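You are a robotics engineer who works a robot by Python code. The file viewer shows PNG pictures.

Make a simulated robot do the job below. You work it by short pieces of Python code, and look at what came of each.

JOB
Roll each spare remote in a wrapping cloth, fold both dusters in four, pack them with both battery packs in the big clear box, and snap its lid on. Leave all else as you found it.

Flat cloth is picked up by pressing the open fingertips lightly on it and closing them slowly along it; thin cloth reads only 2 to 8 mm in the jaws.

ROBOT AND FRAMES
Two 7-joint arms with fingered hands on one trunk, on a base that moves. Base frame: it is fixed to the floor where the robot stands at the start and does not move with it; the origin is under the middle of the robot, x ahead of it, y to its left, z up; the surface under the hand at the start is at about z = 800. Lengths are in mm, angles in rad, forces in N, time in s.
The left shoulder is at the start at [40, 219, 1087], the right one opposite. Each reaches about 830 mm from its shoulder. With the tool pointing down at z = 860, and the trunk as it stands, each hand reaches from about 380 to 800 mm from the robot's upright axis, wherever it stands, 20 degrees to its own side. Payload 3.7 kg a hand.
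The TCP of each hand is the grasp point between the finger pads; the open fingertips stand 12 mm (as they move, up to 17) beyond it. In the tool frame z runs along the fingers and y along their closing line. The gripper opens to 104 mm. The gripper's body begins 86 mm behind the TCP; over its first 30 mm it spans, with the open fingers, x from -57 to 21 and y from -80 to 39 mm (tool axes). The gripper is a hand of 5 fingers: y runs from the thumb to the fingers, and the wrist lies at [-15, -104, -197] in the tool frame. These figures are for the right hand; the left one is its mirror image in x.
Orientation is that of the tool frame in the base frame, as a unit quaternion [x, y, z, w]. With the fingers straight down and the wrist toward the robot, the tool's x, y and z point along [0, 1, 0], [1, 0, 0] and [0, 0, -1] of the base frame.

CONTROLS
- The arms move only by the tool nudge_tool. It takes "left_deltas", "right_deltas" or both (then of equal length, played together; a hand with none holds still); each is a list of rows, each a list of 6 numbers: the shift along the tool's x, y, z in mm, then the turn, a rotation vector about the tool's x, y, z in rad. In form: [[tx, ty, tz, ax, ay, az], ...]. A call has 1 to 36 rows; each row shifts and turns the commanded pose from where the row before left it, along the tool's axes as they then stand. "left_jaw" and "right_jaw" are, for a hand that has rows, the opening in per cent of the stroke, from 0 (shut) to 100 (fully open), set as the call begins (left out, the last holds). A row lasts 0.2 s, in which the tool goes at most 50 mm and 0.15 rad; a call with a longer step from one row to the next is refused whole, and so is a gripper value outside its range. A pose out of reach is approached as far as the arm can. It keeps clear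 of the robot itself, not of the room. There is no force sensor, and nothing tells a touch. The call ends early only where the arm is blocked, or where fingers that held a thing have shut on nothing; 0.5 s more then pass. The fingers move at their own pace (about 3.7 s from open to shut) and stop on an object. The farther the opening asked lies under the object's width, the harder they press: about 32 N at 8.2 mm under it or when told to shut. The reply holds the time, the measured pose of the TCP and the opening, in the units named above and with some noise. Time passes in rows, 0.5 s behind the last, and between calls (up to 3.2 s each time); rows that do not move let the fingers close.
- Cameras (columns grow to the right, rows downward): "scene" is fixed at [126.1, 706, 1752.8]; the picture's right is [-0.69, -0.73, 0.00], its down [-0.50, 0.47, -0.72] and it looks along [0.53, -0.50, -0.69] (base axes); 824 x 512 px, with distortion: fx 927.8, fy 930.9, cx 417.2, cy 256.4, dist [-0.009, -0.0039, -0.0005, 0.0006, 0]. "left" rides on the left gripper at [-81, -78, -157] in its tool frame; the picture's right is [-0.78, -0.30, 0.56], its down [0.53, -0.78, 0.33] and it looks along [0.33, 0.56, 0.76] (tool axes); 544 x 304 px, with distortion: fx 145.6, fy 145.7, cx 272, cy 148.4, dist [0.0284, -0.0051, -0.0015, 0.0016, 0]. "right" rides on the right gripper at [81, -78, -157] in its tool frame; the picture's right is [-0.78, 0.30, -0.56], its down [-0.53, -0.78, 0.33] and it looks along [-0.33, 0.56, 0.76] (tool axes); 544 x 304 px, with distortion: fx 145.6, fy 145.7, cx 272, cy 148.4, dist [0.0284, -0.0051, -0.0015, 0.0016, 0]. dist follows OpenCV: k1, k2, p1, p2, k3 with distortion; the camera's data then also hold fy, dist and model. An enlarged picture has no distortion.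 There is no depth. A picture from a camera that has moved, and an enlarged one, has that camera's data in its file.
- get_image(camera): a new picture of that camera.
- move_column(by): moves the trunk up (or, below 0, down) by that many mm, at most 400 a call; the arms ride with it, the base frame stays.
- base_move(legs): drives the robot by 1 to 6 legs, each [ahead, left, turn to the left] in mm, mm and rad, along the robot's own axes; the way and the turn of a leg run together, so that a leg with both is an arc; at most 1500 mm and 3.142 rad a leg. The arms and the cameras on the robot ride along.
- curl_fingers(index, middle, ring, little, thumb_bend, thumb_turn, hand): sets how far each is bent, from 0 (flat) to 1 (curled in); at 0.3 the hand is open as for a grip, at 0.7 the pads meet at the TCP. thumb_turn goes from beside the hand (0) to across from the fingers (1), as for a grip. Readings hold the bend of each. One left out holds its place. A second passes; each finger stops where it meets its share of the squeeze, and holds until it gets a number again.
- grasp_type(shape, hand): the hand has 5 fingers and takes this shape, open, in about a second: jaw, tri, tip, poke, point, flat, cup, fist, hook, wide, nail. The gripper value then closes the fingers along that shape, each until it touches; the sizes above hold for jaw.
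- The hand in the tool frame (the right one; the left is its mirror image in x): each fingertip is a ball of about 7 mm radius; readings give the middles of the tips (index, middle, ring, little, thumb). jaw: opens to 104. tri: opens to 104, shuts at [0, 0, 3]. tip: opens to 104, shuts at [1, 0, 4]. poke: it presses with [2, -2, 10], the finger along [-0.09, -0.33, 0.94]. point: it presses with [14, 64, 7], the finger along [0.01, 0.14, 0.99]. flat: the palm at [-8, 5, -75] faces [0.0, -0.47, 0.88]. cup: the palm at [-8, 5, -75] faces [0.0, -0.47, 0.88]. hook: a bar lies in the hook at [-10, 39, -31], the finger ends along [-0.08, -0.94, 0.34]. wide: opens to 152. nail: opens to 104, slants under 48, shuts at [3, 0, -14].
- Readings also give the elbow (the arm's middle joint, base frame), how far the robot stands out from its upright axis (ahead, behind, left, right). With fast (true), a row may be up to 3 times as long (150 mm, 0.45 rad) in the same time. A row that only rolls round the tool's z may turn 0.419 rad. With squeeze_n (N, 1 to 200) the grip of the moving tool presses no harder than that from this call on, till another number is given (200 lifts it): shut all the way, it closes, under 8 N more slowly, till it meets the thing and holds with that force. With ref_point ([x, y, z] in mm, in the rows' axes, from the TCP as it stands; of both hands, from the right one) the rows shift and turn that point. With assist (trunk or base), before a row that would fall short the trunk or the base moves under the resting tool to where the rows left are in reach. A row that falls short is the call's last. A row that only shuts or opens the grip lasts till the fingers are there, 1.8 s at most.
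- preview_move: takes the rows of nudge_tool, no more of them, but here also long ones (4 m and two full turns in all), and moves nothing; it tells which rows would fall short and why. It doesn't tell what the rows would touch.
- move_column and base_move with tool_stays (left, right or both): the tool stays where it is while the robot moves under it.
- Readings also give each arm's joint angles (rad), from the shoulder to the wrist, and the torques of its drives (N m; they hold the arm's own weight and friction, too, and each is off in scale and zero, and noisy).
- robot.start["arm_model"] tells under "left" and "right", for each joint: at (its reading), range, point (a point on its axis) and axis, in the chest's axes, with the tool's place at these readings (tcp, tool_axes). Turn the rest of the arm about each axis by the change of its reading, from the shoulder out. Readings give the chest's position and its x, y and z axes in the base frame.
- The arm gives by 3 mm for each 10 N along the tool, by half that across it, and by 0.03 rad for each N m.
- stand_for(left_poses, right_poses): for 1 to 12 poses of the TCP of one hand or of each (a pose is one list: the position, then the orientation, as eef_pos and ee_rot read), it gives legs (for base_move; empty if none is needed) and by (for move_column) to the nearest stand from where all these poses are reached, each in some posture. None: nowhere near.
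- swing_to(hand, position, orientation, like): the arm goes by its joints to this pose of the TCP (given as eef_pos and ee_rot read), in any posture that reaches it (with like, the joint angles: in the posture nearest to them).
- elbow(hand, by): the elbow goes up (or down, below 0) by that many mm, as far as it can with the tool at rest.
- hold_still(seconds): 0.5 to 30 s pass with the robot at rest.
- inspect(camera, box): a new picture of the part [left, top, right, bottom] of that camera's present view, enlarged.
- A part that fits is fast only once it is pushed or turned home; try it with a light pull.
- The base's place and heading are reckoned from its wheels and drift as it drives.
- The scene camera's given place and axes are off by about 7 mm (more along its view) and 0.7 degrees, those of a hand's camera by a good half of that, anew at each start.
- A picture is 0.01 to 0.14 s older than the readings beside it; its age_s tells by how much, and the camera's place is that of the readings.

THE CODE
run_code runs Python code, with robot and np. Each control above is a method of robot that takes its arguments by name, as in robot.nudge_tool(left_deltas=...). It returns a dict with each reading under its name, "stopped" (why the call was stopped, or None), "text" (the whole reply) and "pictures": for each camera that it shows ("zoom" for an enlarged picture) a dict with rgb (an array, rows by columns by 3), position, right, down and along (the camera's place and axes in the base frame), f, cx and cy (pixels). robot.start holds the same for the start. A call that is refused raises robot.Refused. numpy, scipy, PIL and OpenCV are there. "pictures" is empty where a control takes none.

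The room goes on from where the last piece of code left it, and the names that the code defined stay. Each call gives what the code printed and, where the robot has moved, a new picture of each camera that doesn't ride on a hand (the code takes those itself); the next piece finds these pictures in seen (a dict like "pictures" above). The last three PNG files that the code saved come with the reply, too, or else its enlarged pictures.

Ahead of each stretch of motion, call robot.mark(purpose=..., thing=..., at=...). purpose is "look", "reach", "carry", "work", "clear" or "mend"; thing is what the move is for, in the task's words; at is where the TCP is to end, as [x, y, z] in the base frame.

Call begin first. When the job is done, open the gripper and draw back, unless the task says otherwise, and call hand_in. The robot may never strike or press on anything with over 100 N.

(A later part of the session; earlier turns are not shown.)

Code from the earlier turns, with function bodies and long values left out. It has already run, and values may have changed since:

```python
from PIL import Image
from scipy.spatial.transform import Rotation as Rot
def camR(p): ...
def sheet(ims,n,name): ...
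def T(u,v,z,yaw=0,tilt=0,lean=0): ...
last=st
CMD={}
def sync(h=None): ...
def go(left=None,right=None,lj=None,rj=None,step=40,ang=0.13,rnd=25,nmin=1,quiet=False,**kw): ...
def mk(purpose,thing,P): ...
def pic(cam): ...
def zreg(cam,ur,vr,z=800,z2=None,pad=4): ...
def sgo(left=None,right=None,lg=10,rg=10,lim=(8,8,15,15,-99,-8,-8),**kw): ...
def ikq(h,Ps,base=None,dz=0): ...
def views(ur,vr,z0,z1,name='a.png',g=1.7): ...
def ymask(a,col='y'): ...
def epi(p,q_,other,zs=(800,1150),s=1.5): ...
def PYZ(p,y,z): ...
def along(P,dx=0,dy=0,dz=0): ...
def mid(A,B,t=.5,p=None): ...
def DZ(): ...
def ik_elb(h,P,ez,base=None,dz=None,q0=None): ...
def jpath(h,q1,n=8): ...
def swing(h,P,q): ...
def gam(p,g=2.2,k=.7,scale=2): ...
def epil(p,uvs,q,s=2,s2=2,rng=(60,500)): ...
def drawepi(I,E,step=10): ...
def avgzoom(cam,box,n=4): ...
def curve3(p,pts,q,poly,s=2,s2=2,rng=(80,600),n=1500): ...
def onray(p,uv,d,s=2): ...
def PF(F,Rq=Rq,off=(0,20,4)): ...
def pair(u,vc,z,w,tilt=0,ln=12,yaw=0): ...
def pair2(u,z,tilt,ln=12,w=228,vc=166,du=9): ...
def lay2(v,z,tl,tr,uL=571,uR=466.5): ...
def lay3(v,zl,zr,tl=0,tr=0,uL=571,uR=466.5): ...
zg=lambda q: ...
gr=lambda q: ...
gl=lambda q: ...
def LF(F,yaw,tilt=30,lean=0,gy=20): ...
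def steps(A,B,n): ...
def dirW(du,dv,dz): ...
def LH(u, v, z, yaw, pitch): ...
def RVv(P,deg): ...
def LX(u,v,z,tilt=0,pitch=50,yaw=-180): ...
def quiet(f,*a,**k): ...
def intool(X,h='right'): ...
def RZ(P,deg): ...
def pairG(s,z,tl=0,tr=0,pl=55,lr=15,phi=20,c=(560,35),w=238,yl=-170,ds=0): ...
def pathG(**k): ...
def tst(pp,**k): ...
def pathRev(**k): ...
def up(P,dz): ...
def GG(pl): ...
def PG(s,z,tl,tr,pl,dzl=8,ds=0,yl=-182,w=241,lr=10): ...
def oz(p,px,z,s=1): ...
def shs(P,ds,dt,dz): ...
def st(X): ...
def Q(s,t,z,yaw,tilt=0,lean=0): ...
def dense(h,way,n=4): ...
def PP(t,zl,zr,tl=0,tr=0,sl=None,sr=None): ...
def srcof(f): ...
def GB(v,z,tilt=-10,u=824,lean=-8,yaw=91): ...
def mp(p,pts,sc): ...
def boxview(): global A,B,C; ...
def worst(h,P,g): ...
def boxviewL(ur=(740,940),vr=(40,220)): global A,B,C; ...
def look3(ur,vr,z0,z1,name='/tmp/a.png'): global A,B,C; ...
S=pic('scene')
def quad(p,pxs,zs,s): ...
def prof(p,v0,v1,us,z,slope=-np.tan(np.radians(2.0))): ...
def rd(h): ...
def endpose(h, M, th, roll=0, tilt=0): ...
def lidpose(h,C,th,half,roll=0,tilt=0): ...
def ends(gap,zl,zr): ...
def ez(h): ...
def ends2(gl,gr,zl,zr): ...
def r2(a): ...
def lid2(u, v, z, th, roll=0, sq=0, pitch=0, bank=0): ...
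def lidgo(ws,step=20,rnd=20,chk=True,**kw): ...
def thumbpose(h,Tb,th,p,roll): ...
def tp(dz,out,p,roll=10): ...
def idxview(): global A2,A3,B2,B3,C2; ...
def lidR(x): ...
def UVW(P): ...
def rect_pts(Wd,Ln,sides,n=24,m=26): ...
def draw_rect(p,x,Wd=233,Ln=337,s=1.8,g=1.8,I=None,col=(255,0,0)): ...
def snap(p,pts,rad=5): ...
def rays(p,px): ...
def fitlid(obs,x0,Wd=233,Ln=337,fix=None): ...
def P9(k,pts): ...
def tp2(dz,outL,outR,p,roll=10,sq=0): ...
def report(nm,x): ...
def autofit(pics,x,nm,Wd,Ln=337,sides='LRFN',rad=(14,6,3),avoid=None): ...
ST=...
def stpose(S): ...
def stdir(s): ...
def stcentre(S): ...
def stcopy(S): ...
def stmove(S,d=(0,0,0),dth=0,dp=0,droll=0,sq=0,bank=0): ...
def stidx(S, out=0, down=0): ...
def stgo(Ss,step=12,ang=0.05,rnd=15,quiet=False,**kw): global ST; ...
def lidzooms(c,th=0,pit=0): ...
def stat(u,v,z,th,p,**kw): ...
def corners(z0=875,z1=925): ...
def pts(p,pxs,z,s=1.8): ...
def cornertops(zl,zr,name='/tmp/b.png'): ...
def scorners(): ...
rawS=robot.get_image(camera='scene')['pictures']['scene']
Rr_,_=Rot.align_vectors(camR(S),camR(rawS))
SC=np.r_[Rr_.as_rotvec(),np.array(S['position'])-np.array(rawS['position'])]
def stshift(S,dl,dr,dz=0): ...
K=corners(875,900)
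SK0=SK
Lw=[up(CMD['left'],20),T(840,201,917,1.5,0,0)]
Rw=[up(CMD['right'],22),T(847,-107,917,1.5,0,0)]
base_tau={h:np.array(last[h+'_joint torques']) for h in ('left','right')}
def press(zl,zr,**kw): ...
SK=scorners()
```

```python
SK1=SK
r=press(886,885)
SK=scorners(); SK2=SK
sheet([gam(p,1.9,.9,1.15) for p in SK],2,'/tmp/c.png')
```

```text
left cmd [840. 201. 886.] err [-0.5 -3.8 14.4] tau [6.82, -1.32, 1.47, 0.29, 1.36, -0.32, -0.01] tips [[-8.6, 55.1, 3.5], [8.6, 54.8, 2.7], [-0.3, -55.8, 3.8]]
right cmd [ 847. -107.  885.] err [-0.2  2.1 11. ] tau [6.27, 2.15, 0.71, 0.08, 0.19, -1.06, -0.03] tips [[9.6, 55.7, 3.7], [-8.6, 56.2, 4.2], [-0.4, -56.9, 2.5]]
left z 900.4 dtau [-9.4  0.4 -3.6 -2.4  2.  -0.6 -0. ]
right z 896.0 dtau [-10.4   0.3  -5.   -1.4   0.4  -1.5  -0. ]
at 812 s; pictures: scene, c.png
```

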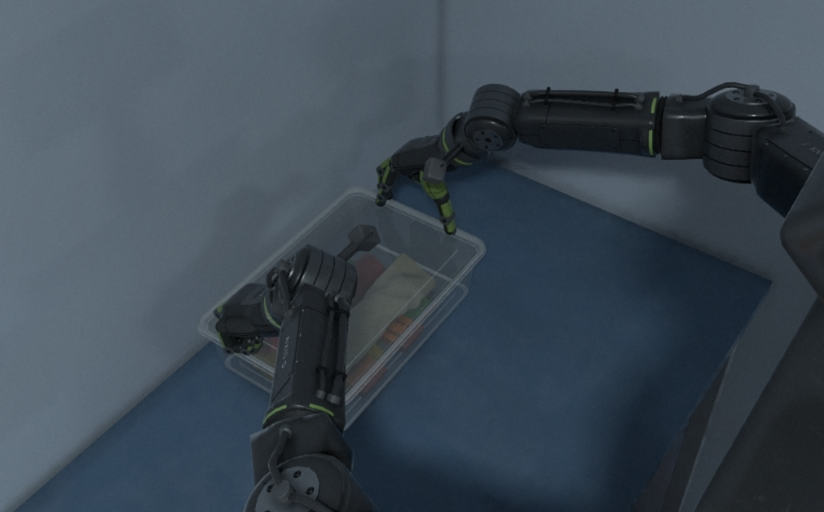

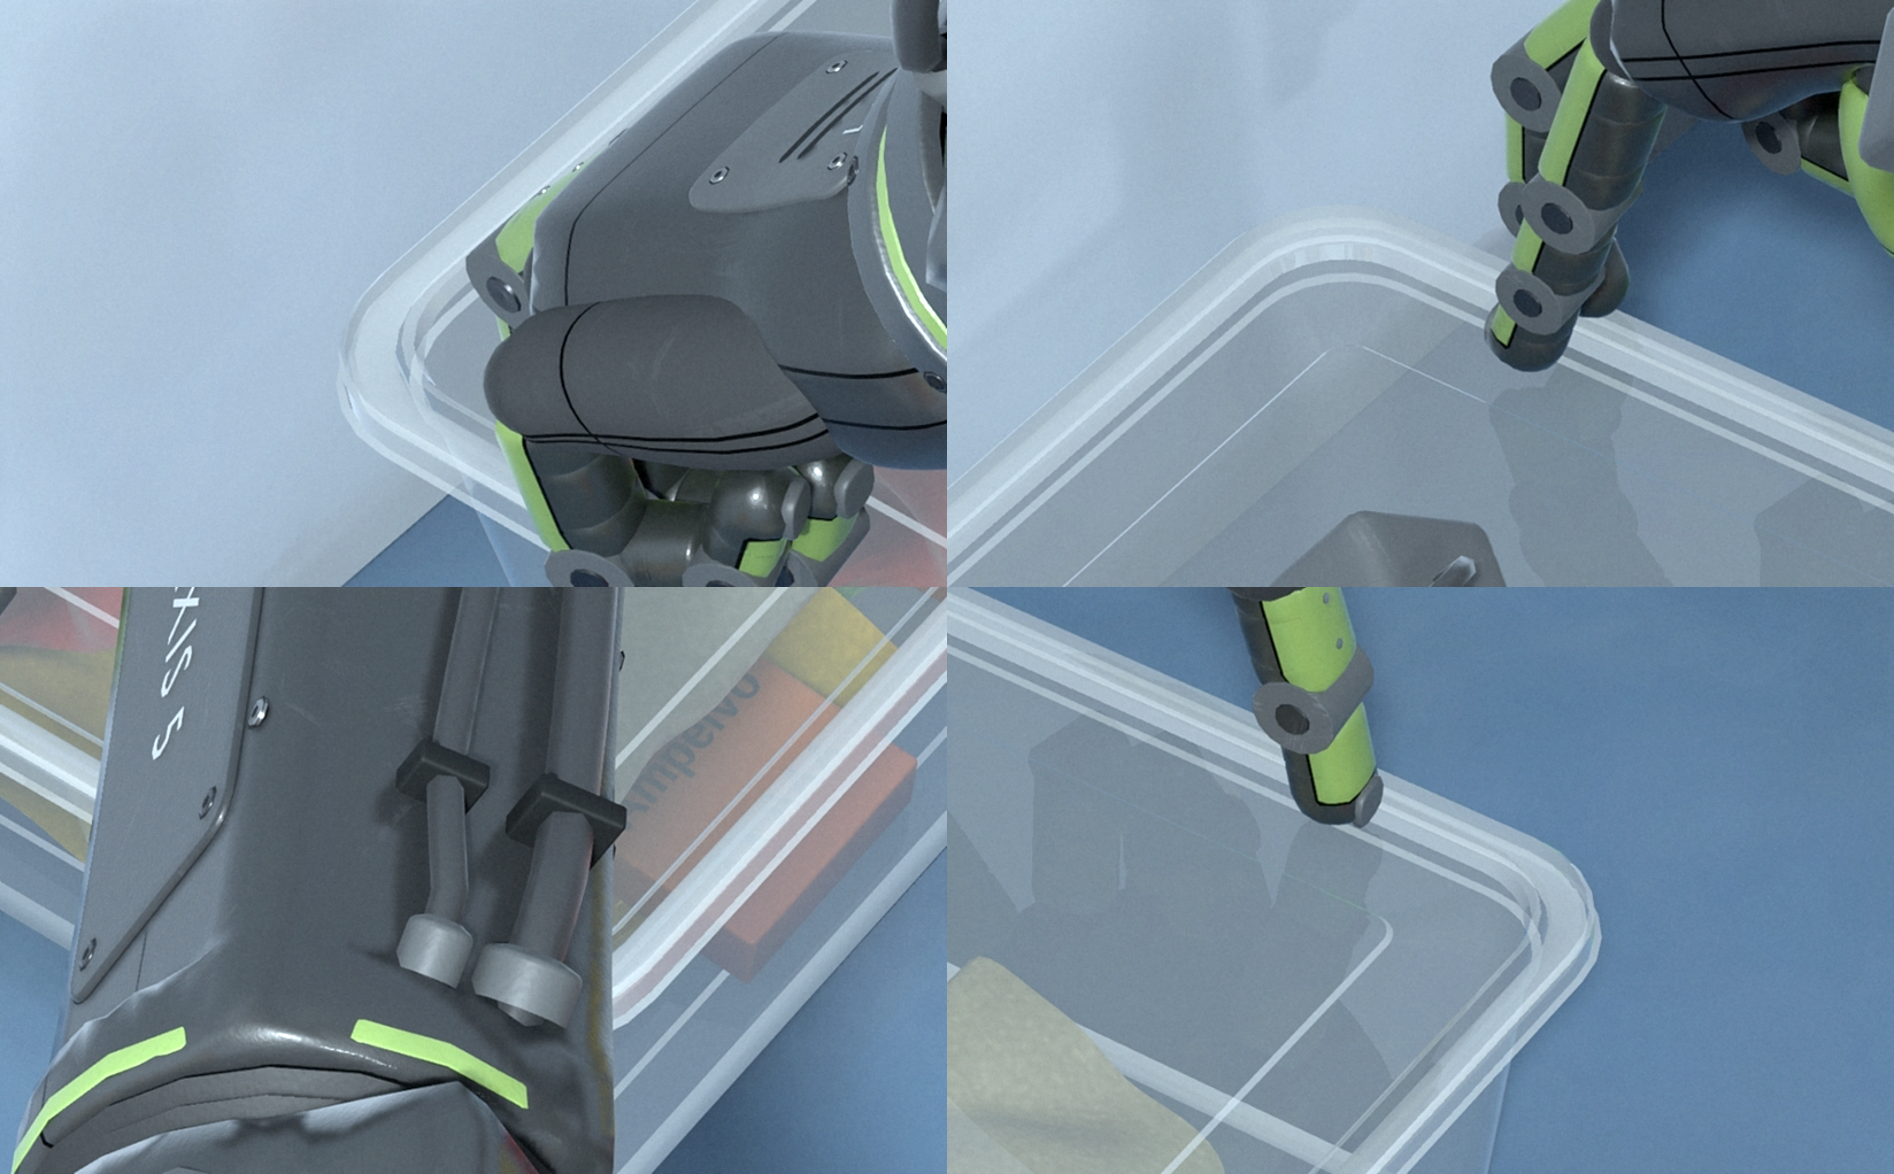

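```python
r=press(878,877.5)
SK=scorners(); SK3=SK
def crop(p,box,s=3): 
    I=gam(p,1.9,.9,1).crop(box); return I.resize((I.width*s,I.height*s),Image.BICUBIC)
ims=[crop(S_[1],(270,160,430,320)) for S_ in (SK0,SK1,SK2,SK3)]+[crop(S_[3],(430,210,590,370)) for S_ in (SK0,SK1,SK2,SK3)]+[crop(S_[0],(270,230,430,390)) for S_ in (SK0,SK1,SK2,SK3)]
sheet(ims,4,'/tmp/c.png')
```

```text
left cmd [840. 201. 878.] err [-0.2 -3.7 22.5] tau [1.17, -0.99, -0.11, -1.23, 2.43, -0.73, -0.03] tips [[-8.6, 55.1, 3.5], [9.0, 54.9, 3.9], [-0.3, -55.8, 3.8]]
right cmd [ 847.  -107.   877.5] err [-0.7  1.8 18.5] tau [2.29, -0.18, -1.4, 0.27, 0.53, -1.27, -0.11] tips [[9.6, 55.7, 3.7], [-8.6, 56.2, 4.2], [-0.4, -56.9, 2.5]]
left z 900.5 dtau [-15.    0.8  -5.2  -3.9   3.1  -1.   -0. ]
right z 896.0 dtau [-14.4  -2.1  -7.2  -1.2   0.7  -1.7  -0.1]
at 813 s; pictures: scene, c.png
```

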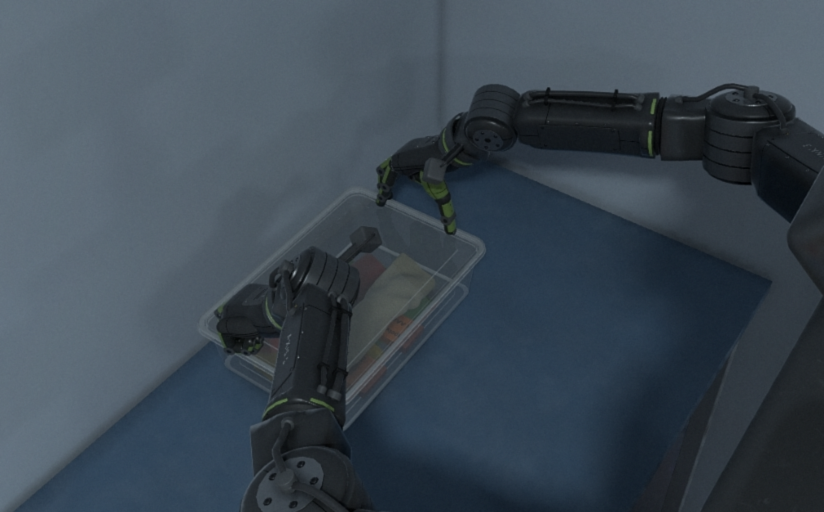

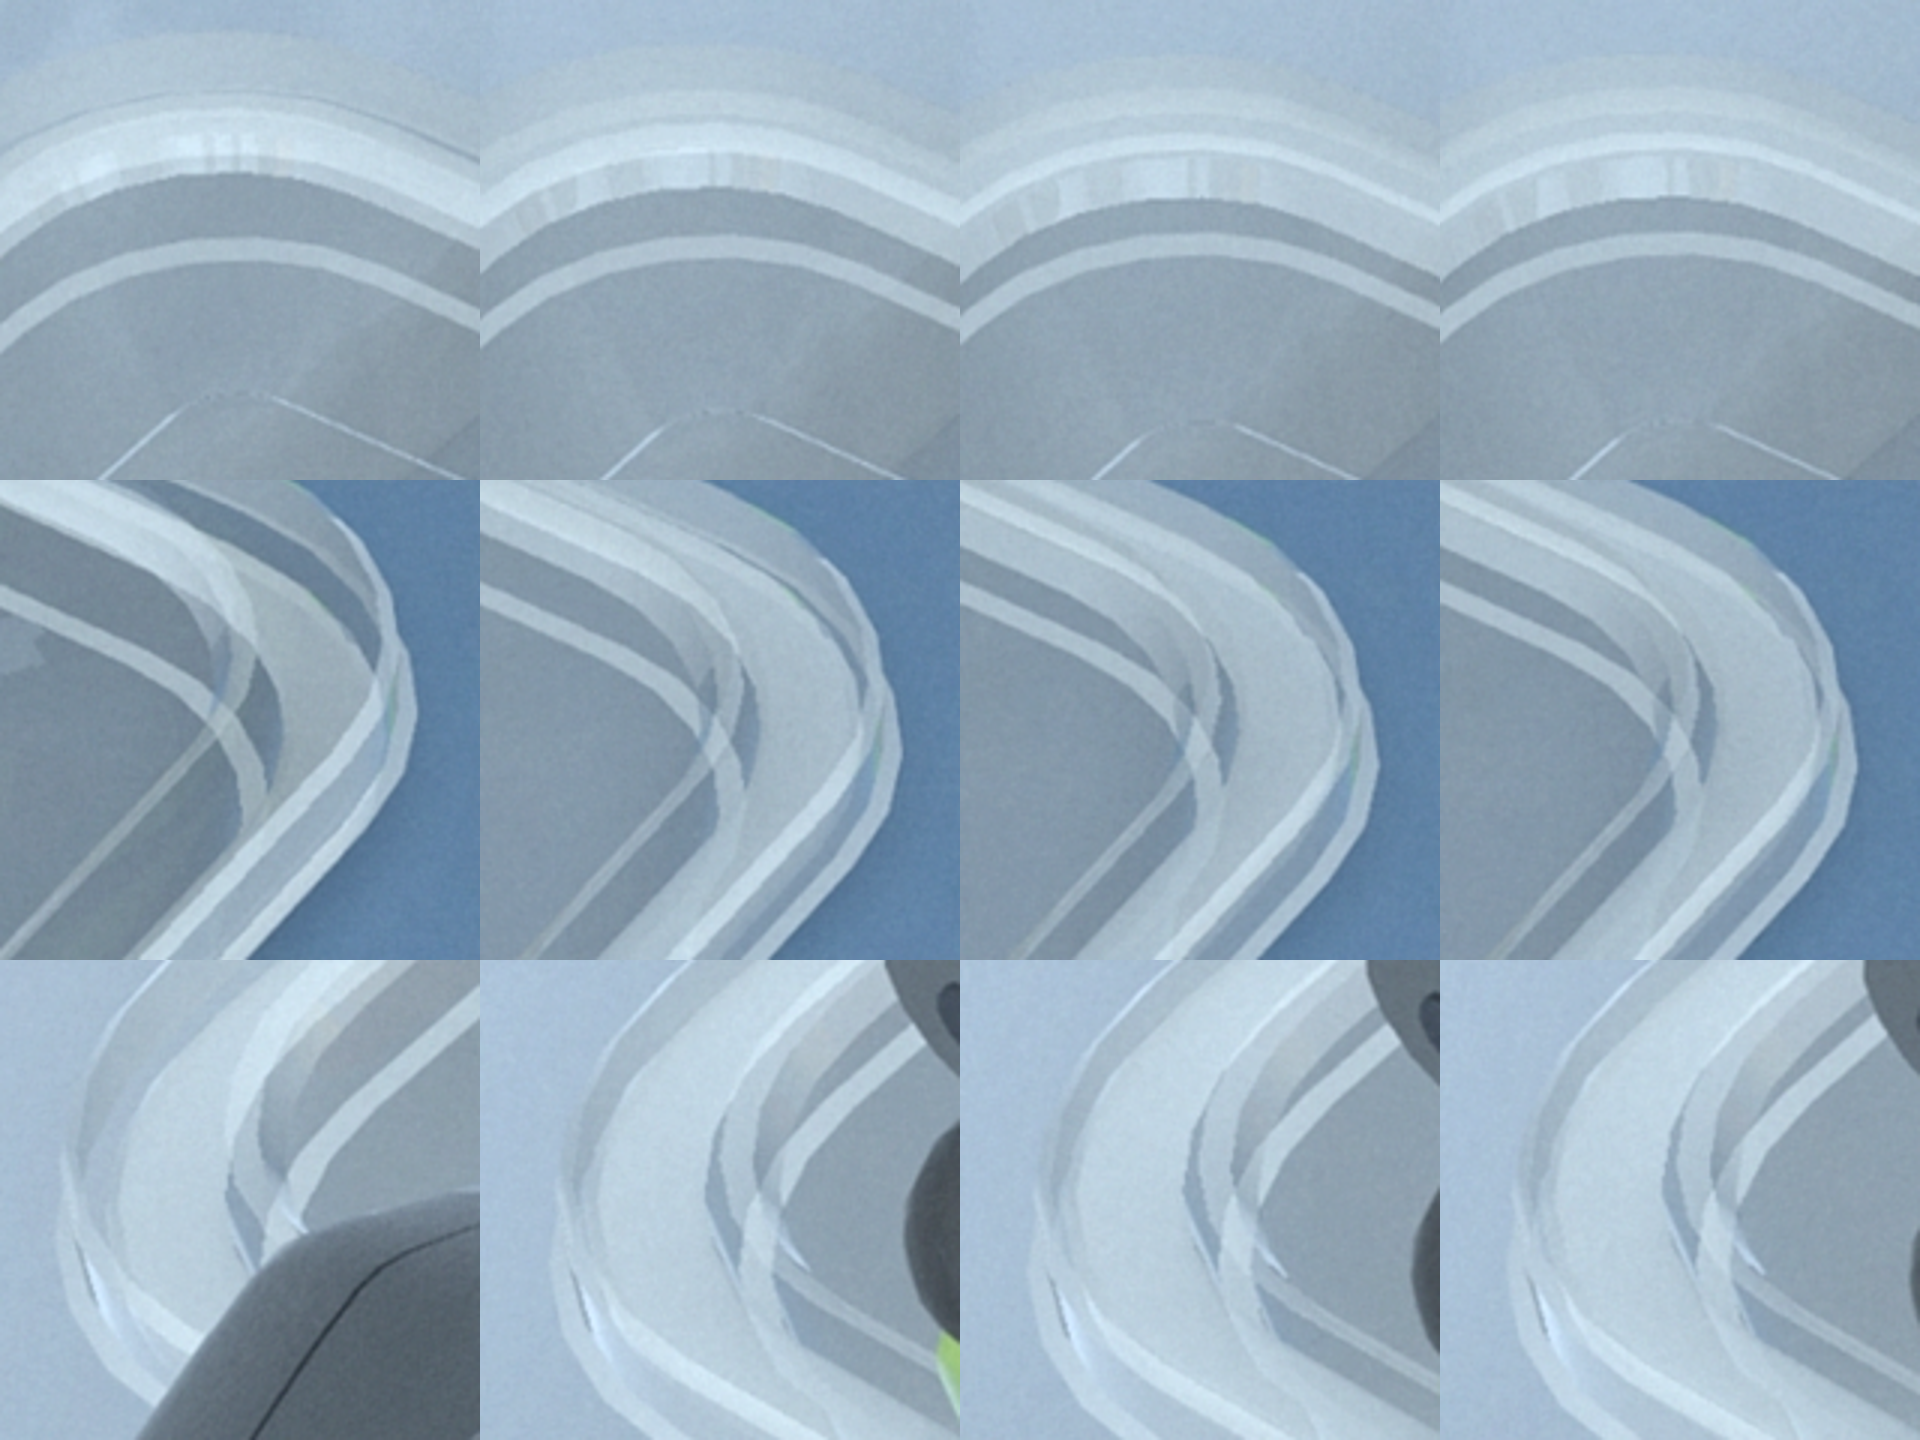

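```python
mk('work','lid: check it with a light pull',T(840,228,880))
r=go(left=[T(840,201,915,1.5,0,0)],right=[T(847,-107,916,1.5,0,0)],step=14,quiet=True); rd('left'); rd('right')
SK4=scorners()
ims=[crop(S_[1],(270,160,430,320)) for S_ in (SK0,SK3,SK4)]+[crop(S_[3],(430,210,590,370)) for S_ in (SK0,SK3,SK4)]+[crop(S_[0],(270,230,430,390)) for S_ in (SK0,SK3,SK4)]
sheet(ims,3,'/tmp/c.png')
```

```text
left cmd [840. 201. 915.] err [-0.8 -3.8  3.2] tau [17.09, -2.05, 5.45, 1.27, -0.5, 0.21, 0.01] tips [[-8.6, 55.1, 3.5], [9.0, 54.9, 3.9], [-0.3, -55.8, 3.8]]
right cmd [ 847. -107.  916.] err [-1.3  0.6 -1.1] tau [16.43, 1.55, 5.67, 1.76, 0.0, 0.51, -0.04] tips [[9.6, 55.7, 3.7], [-8.6, 56.2, 4.2], [0.1, -56.2, 2.3]]
at 814 s; pictures: scene, c.png
```

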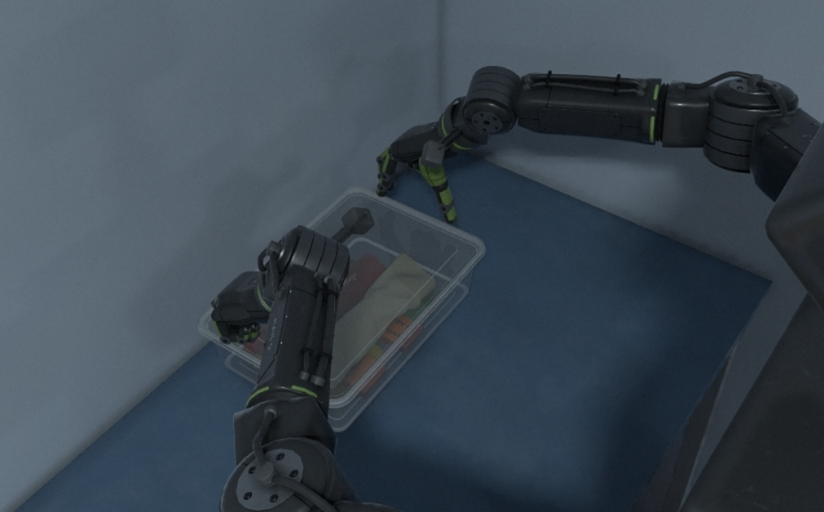

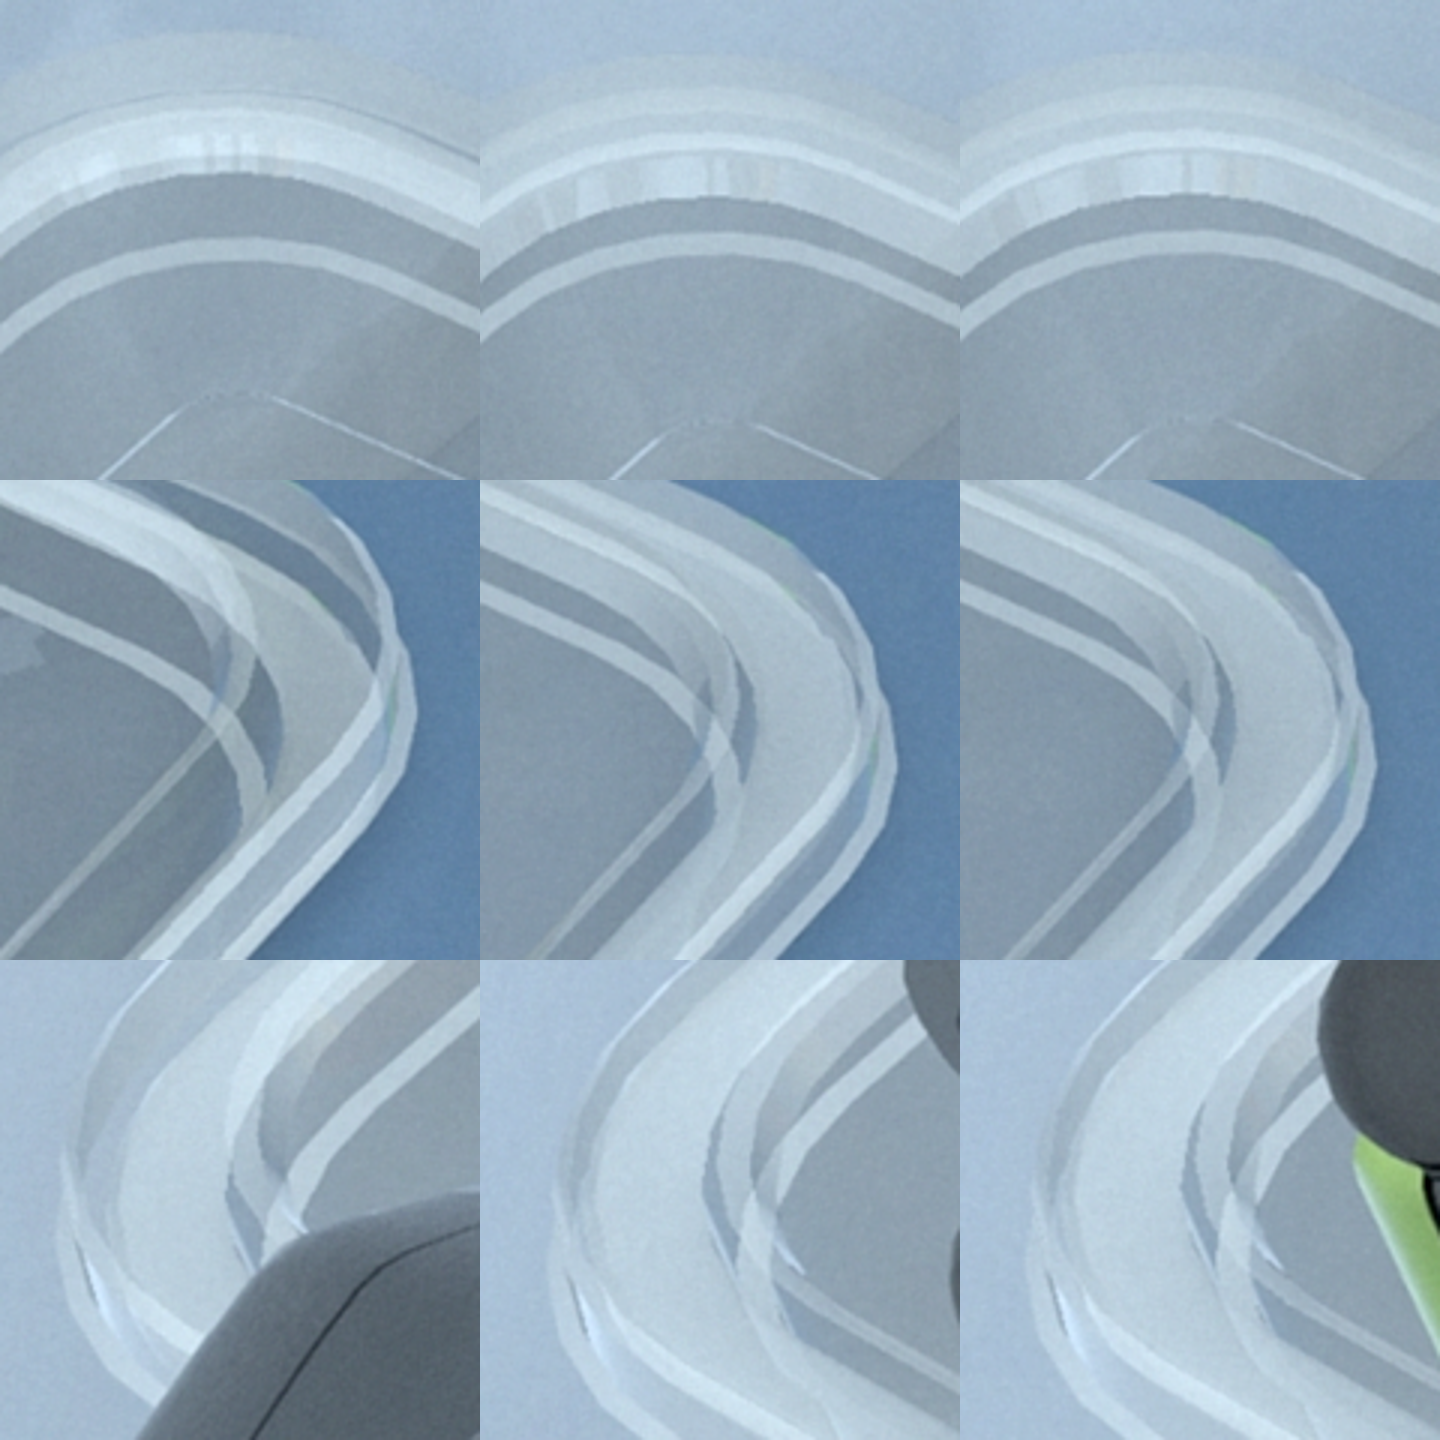

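```python
So=stshift(ST,3,3,17); S1_=stshift(ST,3,3,-13); S2_=stshift(ST,-10.5,-13.5,-14)
r=stgo([So,S1_,S2_],step=12,ang=0.09,rnd=6)
def boxbase(): return [zreg('scene',(720,800),(-135,-60),800,895),zreg('scene',(715,775),(165,225),800,895)]
BB0=boxbase(); SK5=scorners()
r=stgo([stshift(S2_,0,0,5.5)],step=2,nmin=3)
BB1=boxbase(); SK6=scorners()
sheet([gam(p,1.9,.9,1.15) for p in (BB0[0],BB1[0],SK5[3],SK6[3])],2,'/tmp/a.png')
ims=[crop(S_[1],(270,160,430,320)) for S_ in (SK4,SK5,SK6)]+[crop(S_[3],(430,210,590,370)) for S_ in (SK4,SK5,SK6)]+[crop(S_[0],(270,230,430,390)) for S_ in (SK4,SK5,SK6)]
sheet(ims,3,'/tmp/c.png')
```

```text
min: hands 129 box -7 wallR 110 wallB 55 table 103 ikL -0 ikR -0 rows [0, 4, 1, 3, 4, 1, 2] of 5
left cmd [835.  225.4 879.6] err [-0.8 -0.2  3.7] tau [15.43, -5.26, 6.3, 3.56, 0.06, 1.37, 0.12] tips [[-7.3, 55.2, 4.4], [9.0, 54.9, 3.9], [3.3, -56.3, 2.2]]
right cmd [ 847.9 -122.   878.7] err [-1.4 -3.6 -0.8] tau [15.25, -1.64, 4.36, 4.93, 1.41, 0.13, 0.09] tips [[6.7, 55.8, 4.5], [-8.6, 56.2, 4.2], [-2.4, -55.0, 2.6]]
t 816.9 stopped None
  left [834.2 225.3 883.3] err [-0.8 -0.2  3.7] [-0.2  0.  -0. ] gap 94.3 elb [ 522.  514. 1099.] q [1.12, 0.24, -1.36, 1.17, 0.63, -0.9, 1.32]
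  right [ 846.5 -125.6  877.9] err [-1.4 -3.6 -0.8] [-0.3  0.2  0.5] gap 95.8 elb [ 445. -196. 1119.] q [1.02, 0.81, -1.1, 0.91, 1.57, -0.7, 0.04]
min: hands 248 box -7 wallR 119 wallB 55 table 108 ikL -0 ikR -0 rows [0, 0, 0, 0, 0, 0, 0] of 1
left cmd [835.  225.4 885.1] err [-0.1  2.3 -0. ] tau [18.17, -7.07, 7.7, 5.55, 0.55, 2.51, 0.37] tips [[-9.5, 54.7, 4.5], [9.0, 54.9, 3.9], [1.7, -55.5, 2.8]]
right cmd [ 847.9 -122.   884.2] err [-1.2 -4.2 -2.9] tau [16.23, -1.99, 6.34, 6.28, 2.08, 0.18, 0.24] tips [[9.2, 53.2, 4.3], [-8.6, 56.2, 4.2], [0.1, -56.9, 2.3]]
t 818.2 stopped None
  left [834.9 227.8 885.1] err [-0.1  2.3 -0. ] [-0.1  0.4 -0.1] gap 95.5 elb [ 523.  516. 1100.] q [1.12, 0.24, -1.36, 1.18, 0.64, -0.91, 1.31]
  right [ 846.7 -126.3  881.3] err [-1.2 -4.2 -2.9] [-0.3 -0.   0.4] gap 95.8 elb [ 443. -199. 1120.] q [1.02, 0.82, -1.1, 0.93, 1.56, -0.71, 0.06]
at 818 s; pictures: scene, a.png, c.png
```

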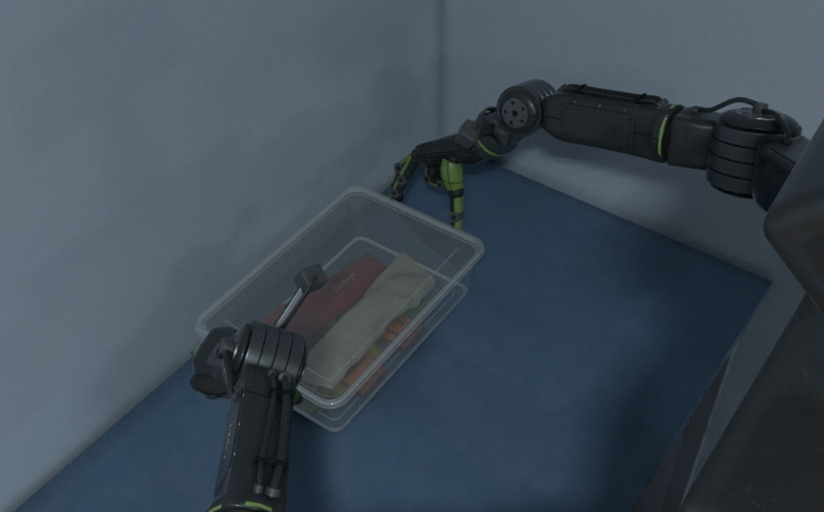

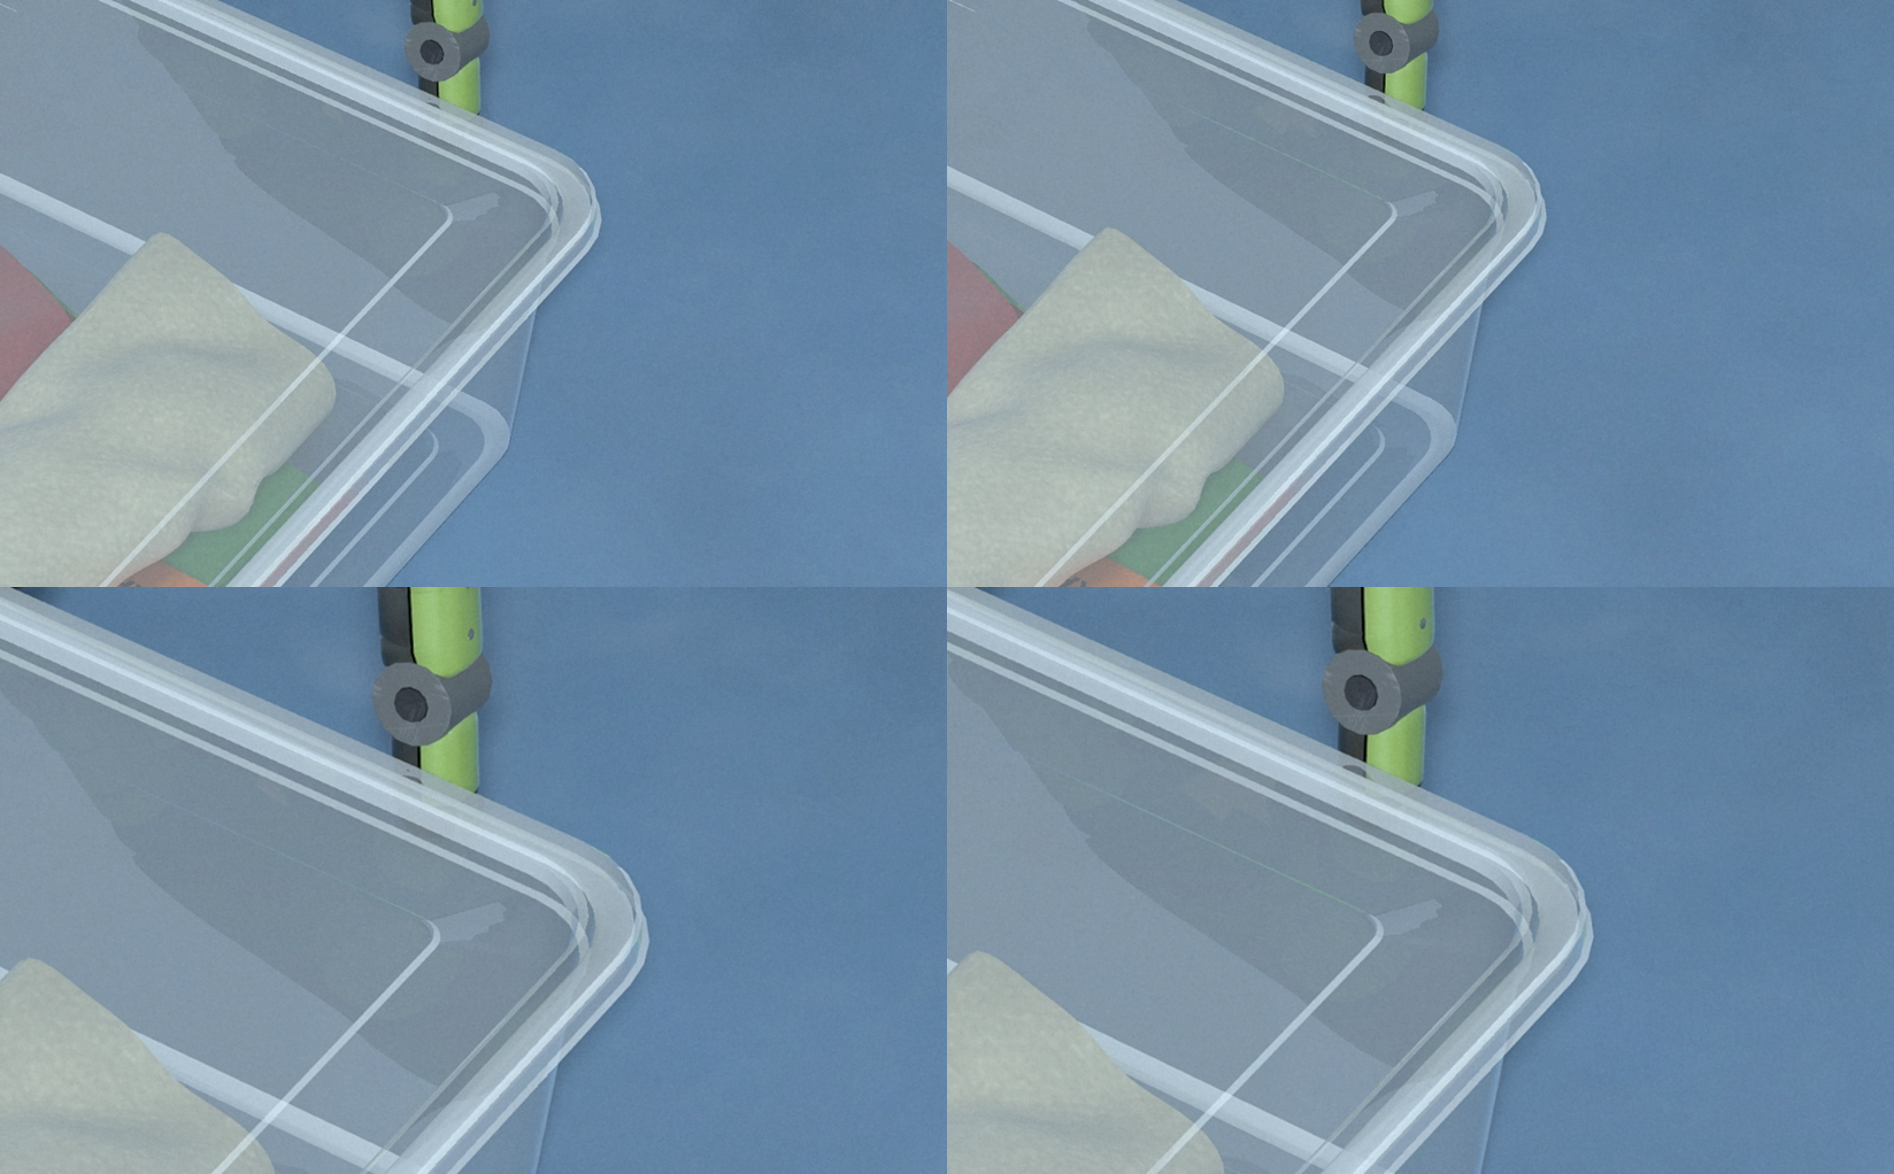

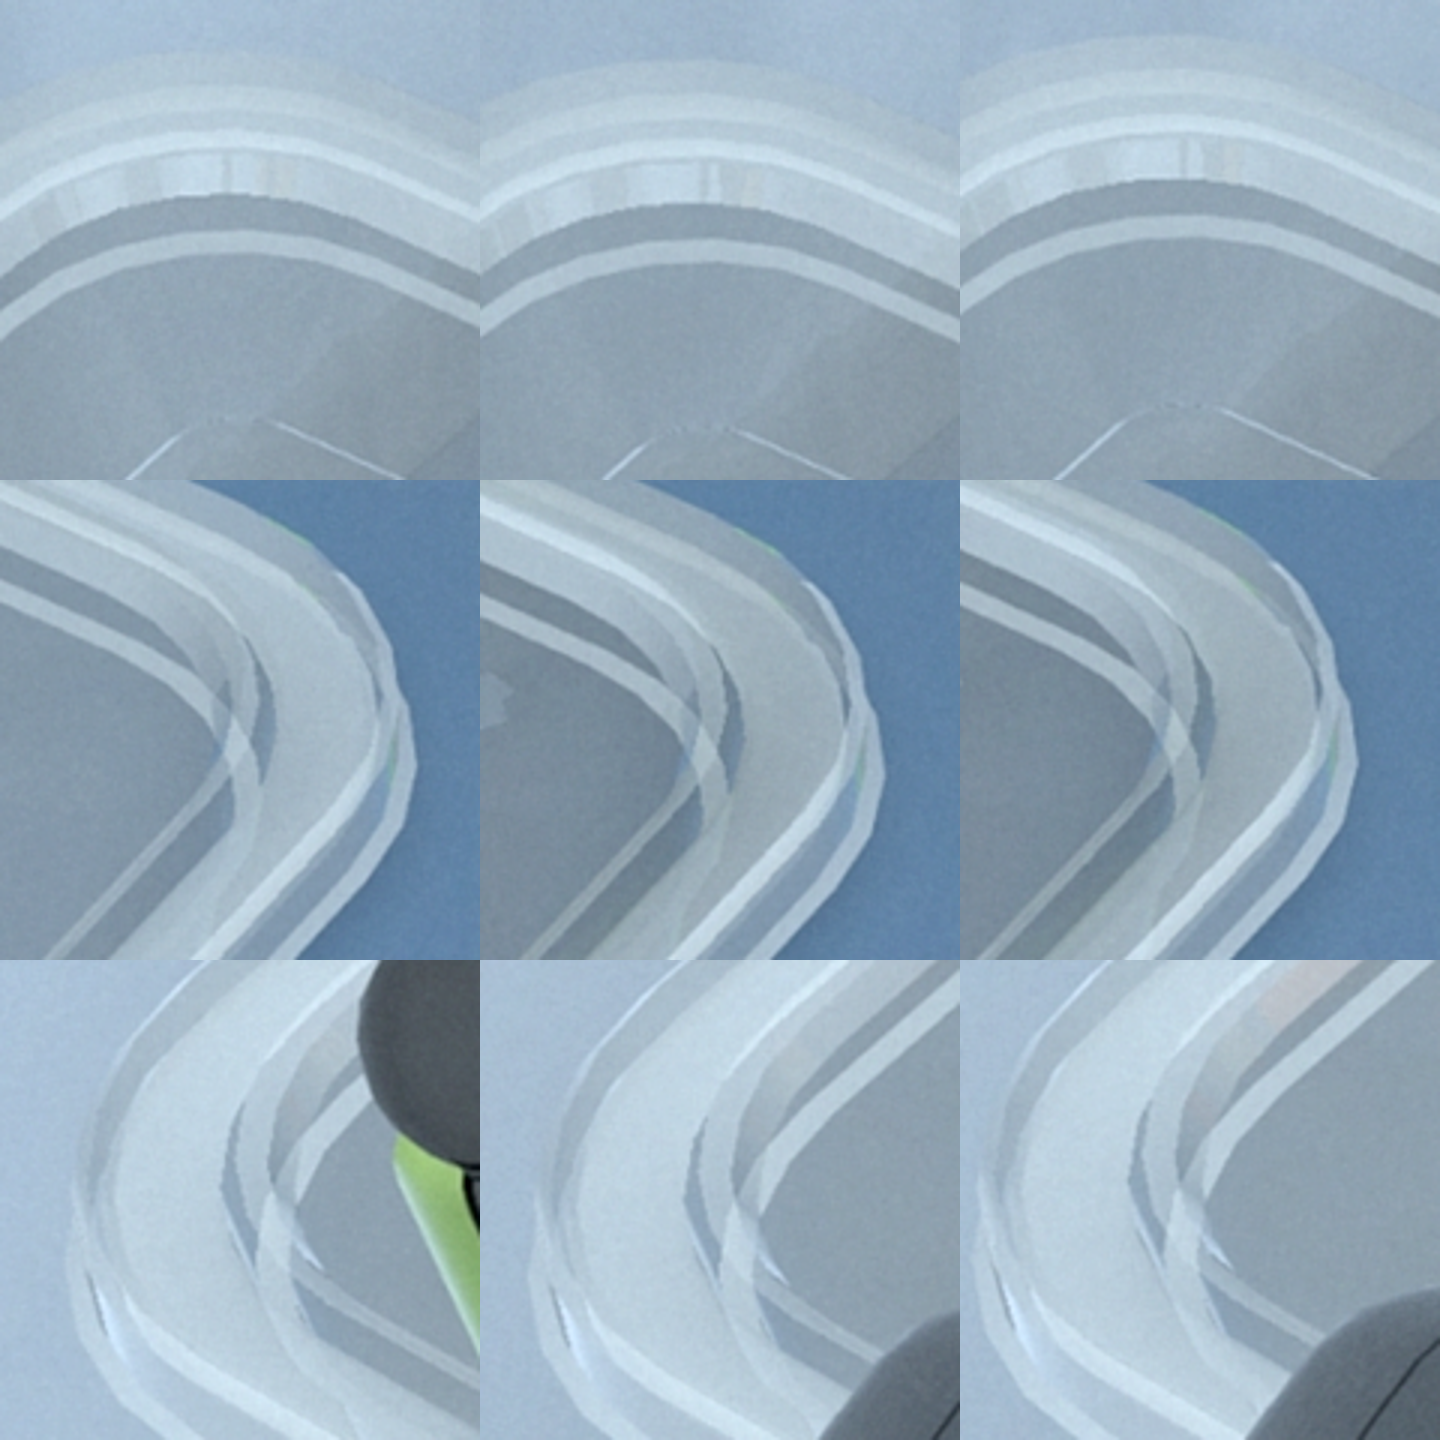

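```python
mk('clear','big clear box, shut',T(660,380,1000))
Sd=stshift(ST,0,0,-6); Sr=stshift(ST,18,22,-6)
r=stgo([Sd,Sr],step=5,rnd=3)
sync() if r['stopped'] else None
Su=stshift(Sr,10,10,45)
Lw=[stpose(Su)['left'],T(760,300,975,0,0,-8),T(660,380,1000,0,0,0)]
Rw=[stpose(Su)['right'],T(760,-80,980,0,0,8),T(670,20,1000,0,0,0)]
r=sgo(left=Lw,right=Rw,lg=104,rg=104,lim=(20,5,22,15,0,-2,-2),lj=100,rj=100,step=32,rnd=30)
A=zreg('left',(720,965),(-125,225),800,890)
B=zreg('right',(720,965),(-125,225),800,890)
C=zreg('scene',(720,965),(-125,225),800,890)
sheet([gam(A,1.8,0.8,1.8),gam(B,1.6,0.8,1.8),gam(C,1.8,.8,1.15),gam(pic('left'),1.6,.8,1.8)],2,'/tmp/a.png')
```

```text
min: hands 288 box 11 wallR 101 wallB 54 table 102 ikL -0 ikR -0 rows [0, 0, 0, 0, 0, 0, 0] of 1
left cmd [834.4 243.4 879.1] err [-1.1 -3.7  3. ] tau [15.61, -0.24, 6.46, 2.19, -0.41, 0.43, -0.01] tips [[-8.0, 51.0, 5.1], [9.0, 54.9, 3.9], [-1.1, -54.6, 3.4]]
right cmd [ 848.7 -144.   878.2] err [-1.1  1.5 -1.5] tau [15.88, 5.05, 4.29, 2.72, 0.35, 0.63, -0.04] tips [[8.1, 54.2, 4.0], [-8.6, 56.2, 4.2], [-0.5, -55.5, 3.2]]
t 820.0 stopped None
  left [833.3 239.7 882.1] err [-1.1 -3.7  3. ] [-0.1 -0.1  0.1] gap 96.2 elb [ 519.  528. 1097.] q [1.1, 0.28, -1.35, 1.2, 0.64, -0.89, 1.3]
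  right [ 847.6 -142.6  876.7] err [-1.1  1.5 -1.5] [-0.3  0.5  0.1] gap 94.7 elb [ 447. -194. 1117.] q [1.02, 0.79, -1.05, 0.83, 1.63, -0.74, -0.07]
min: hands 154 box 17 wallR 59 wallB 51 table 120 ikL -0 ikR -0 rows [9, 0, 5, 0, 0, 2, 2] of 10
t 823.2 stopped None
  left [ 658.5  377.5 1002.7] err [-1.5 -2.5  2.7] [-0.3 -0.4  0. ] gap 102.9 elb [ 466.  674. 1175.] q [1.31, 0.8, -1.38, 2.18, 0.78, -1.51, 1.33]
  right [ 669.3   20.8 1000. ] err [-0.7  0.8  0. ] [0.  0.6 0.3] gap 99.5 elb [ 409. -245. 1178.] q [1.22, 1.05, -1.28, 2.16, 0.84, -1.35, 1.14]
at 823 s; pictures: scene, a.png
```

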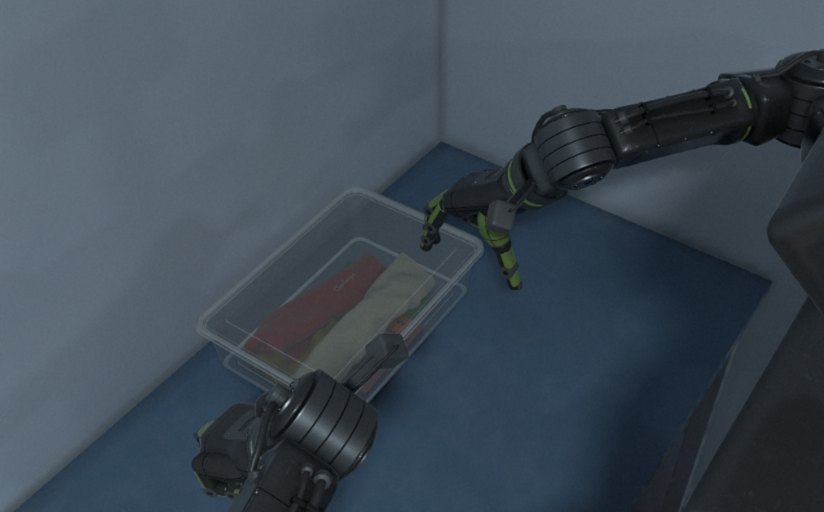

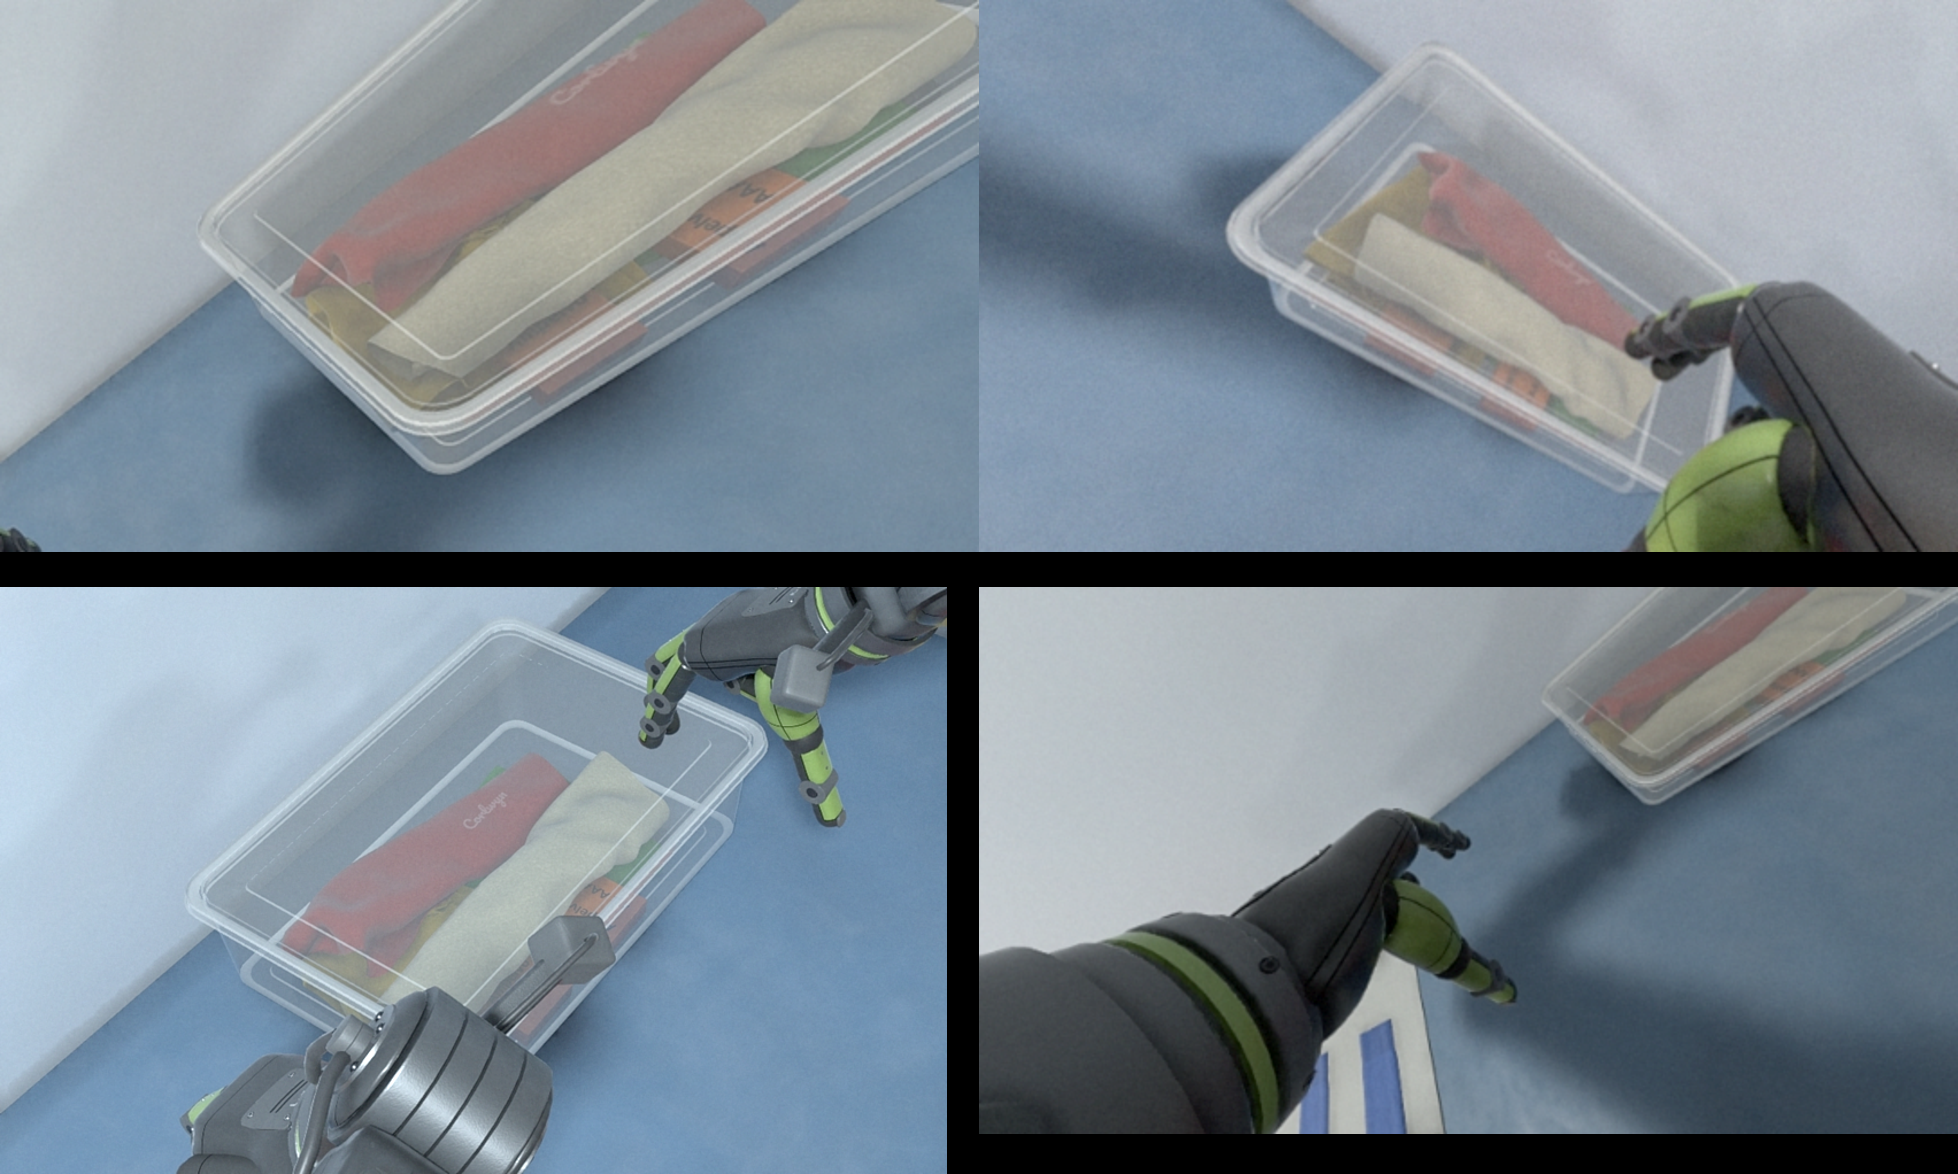

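```python
SK7=scorners()
ims=[crop(S_[1],(270,160,430,320)) for S_ in (SK0,SK4,SK7)]+[crop(S_[0],(270,230,430,390)) for S_ in (SK0,SK4,SK7)]
sheet(ims,3,'/tmp/c.png')
N1=zreg('left',(720,780),(150,225),860,895); N2=zreg('right',(720,760),(-60,200),860,895)
sheet([gam(N1,1.8,.8,1.7),gam(N2,1.6,.8,1.7),gam(pic('right'),1.6,.8,1.7),gam(robot.start['pictures']['scene'],1.6,.8,1.1)],2,'/tmp/a.png')
```

```text
at 823 s; pictures: c.png, a.png
```

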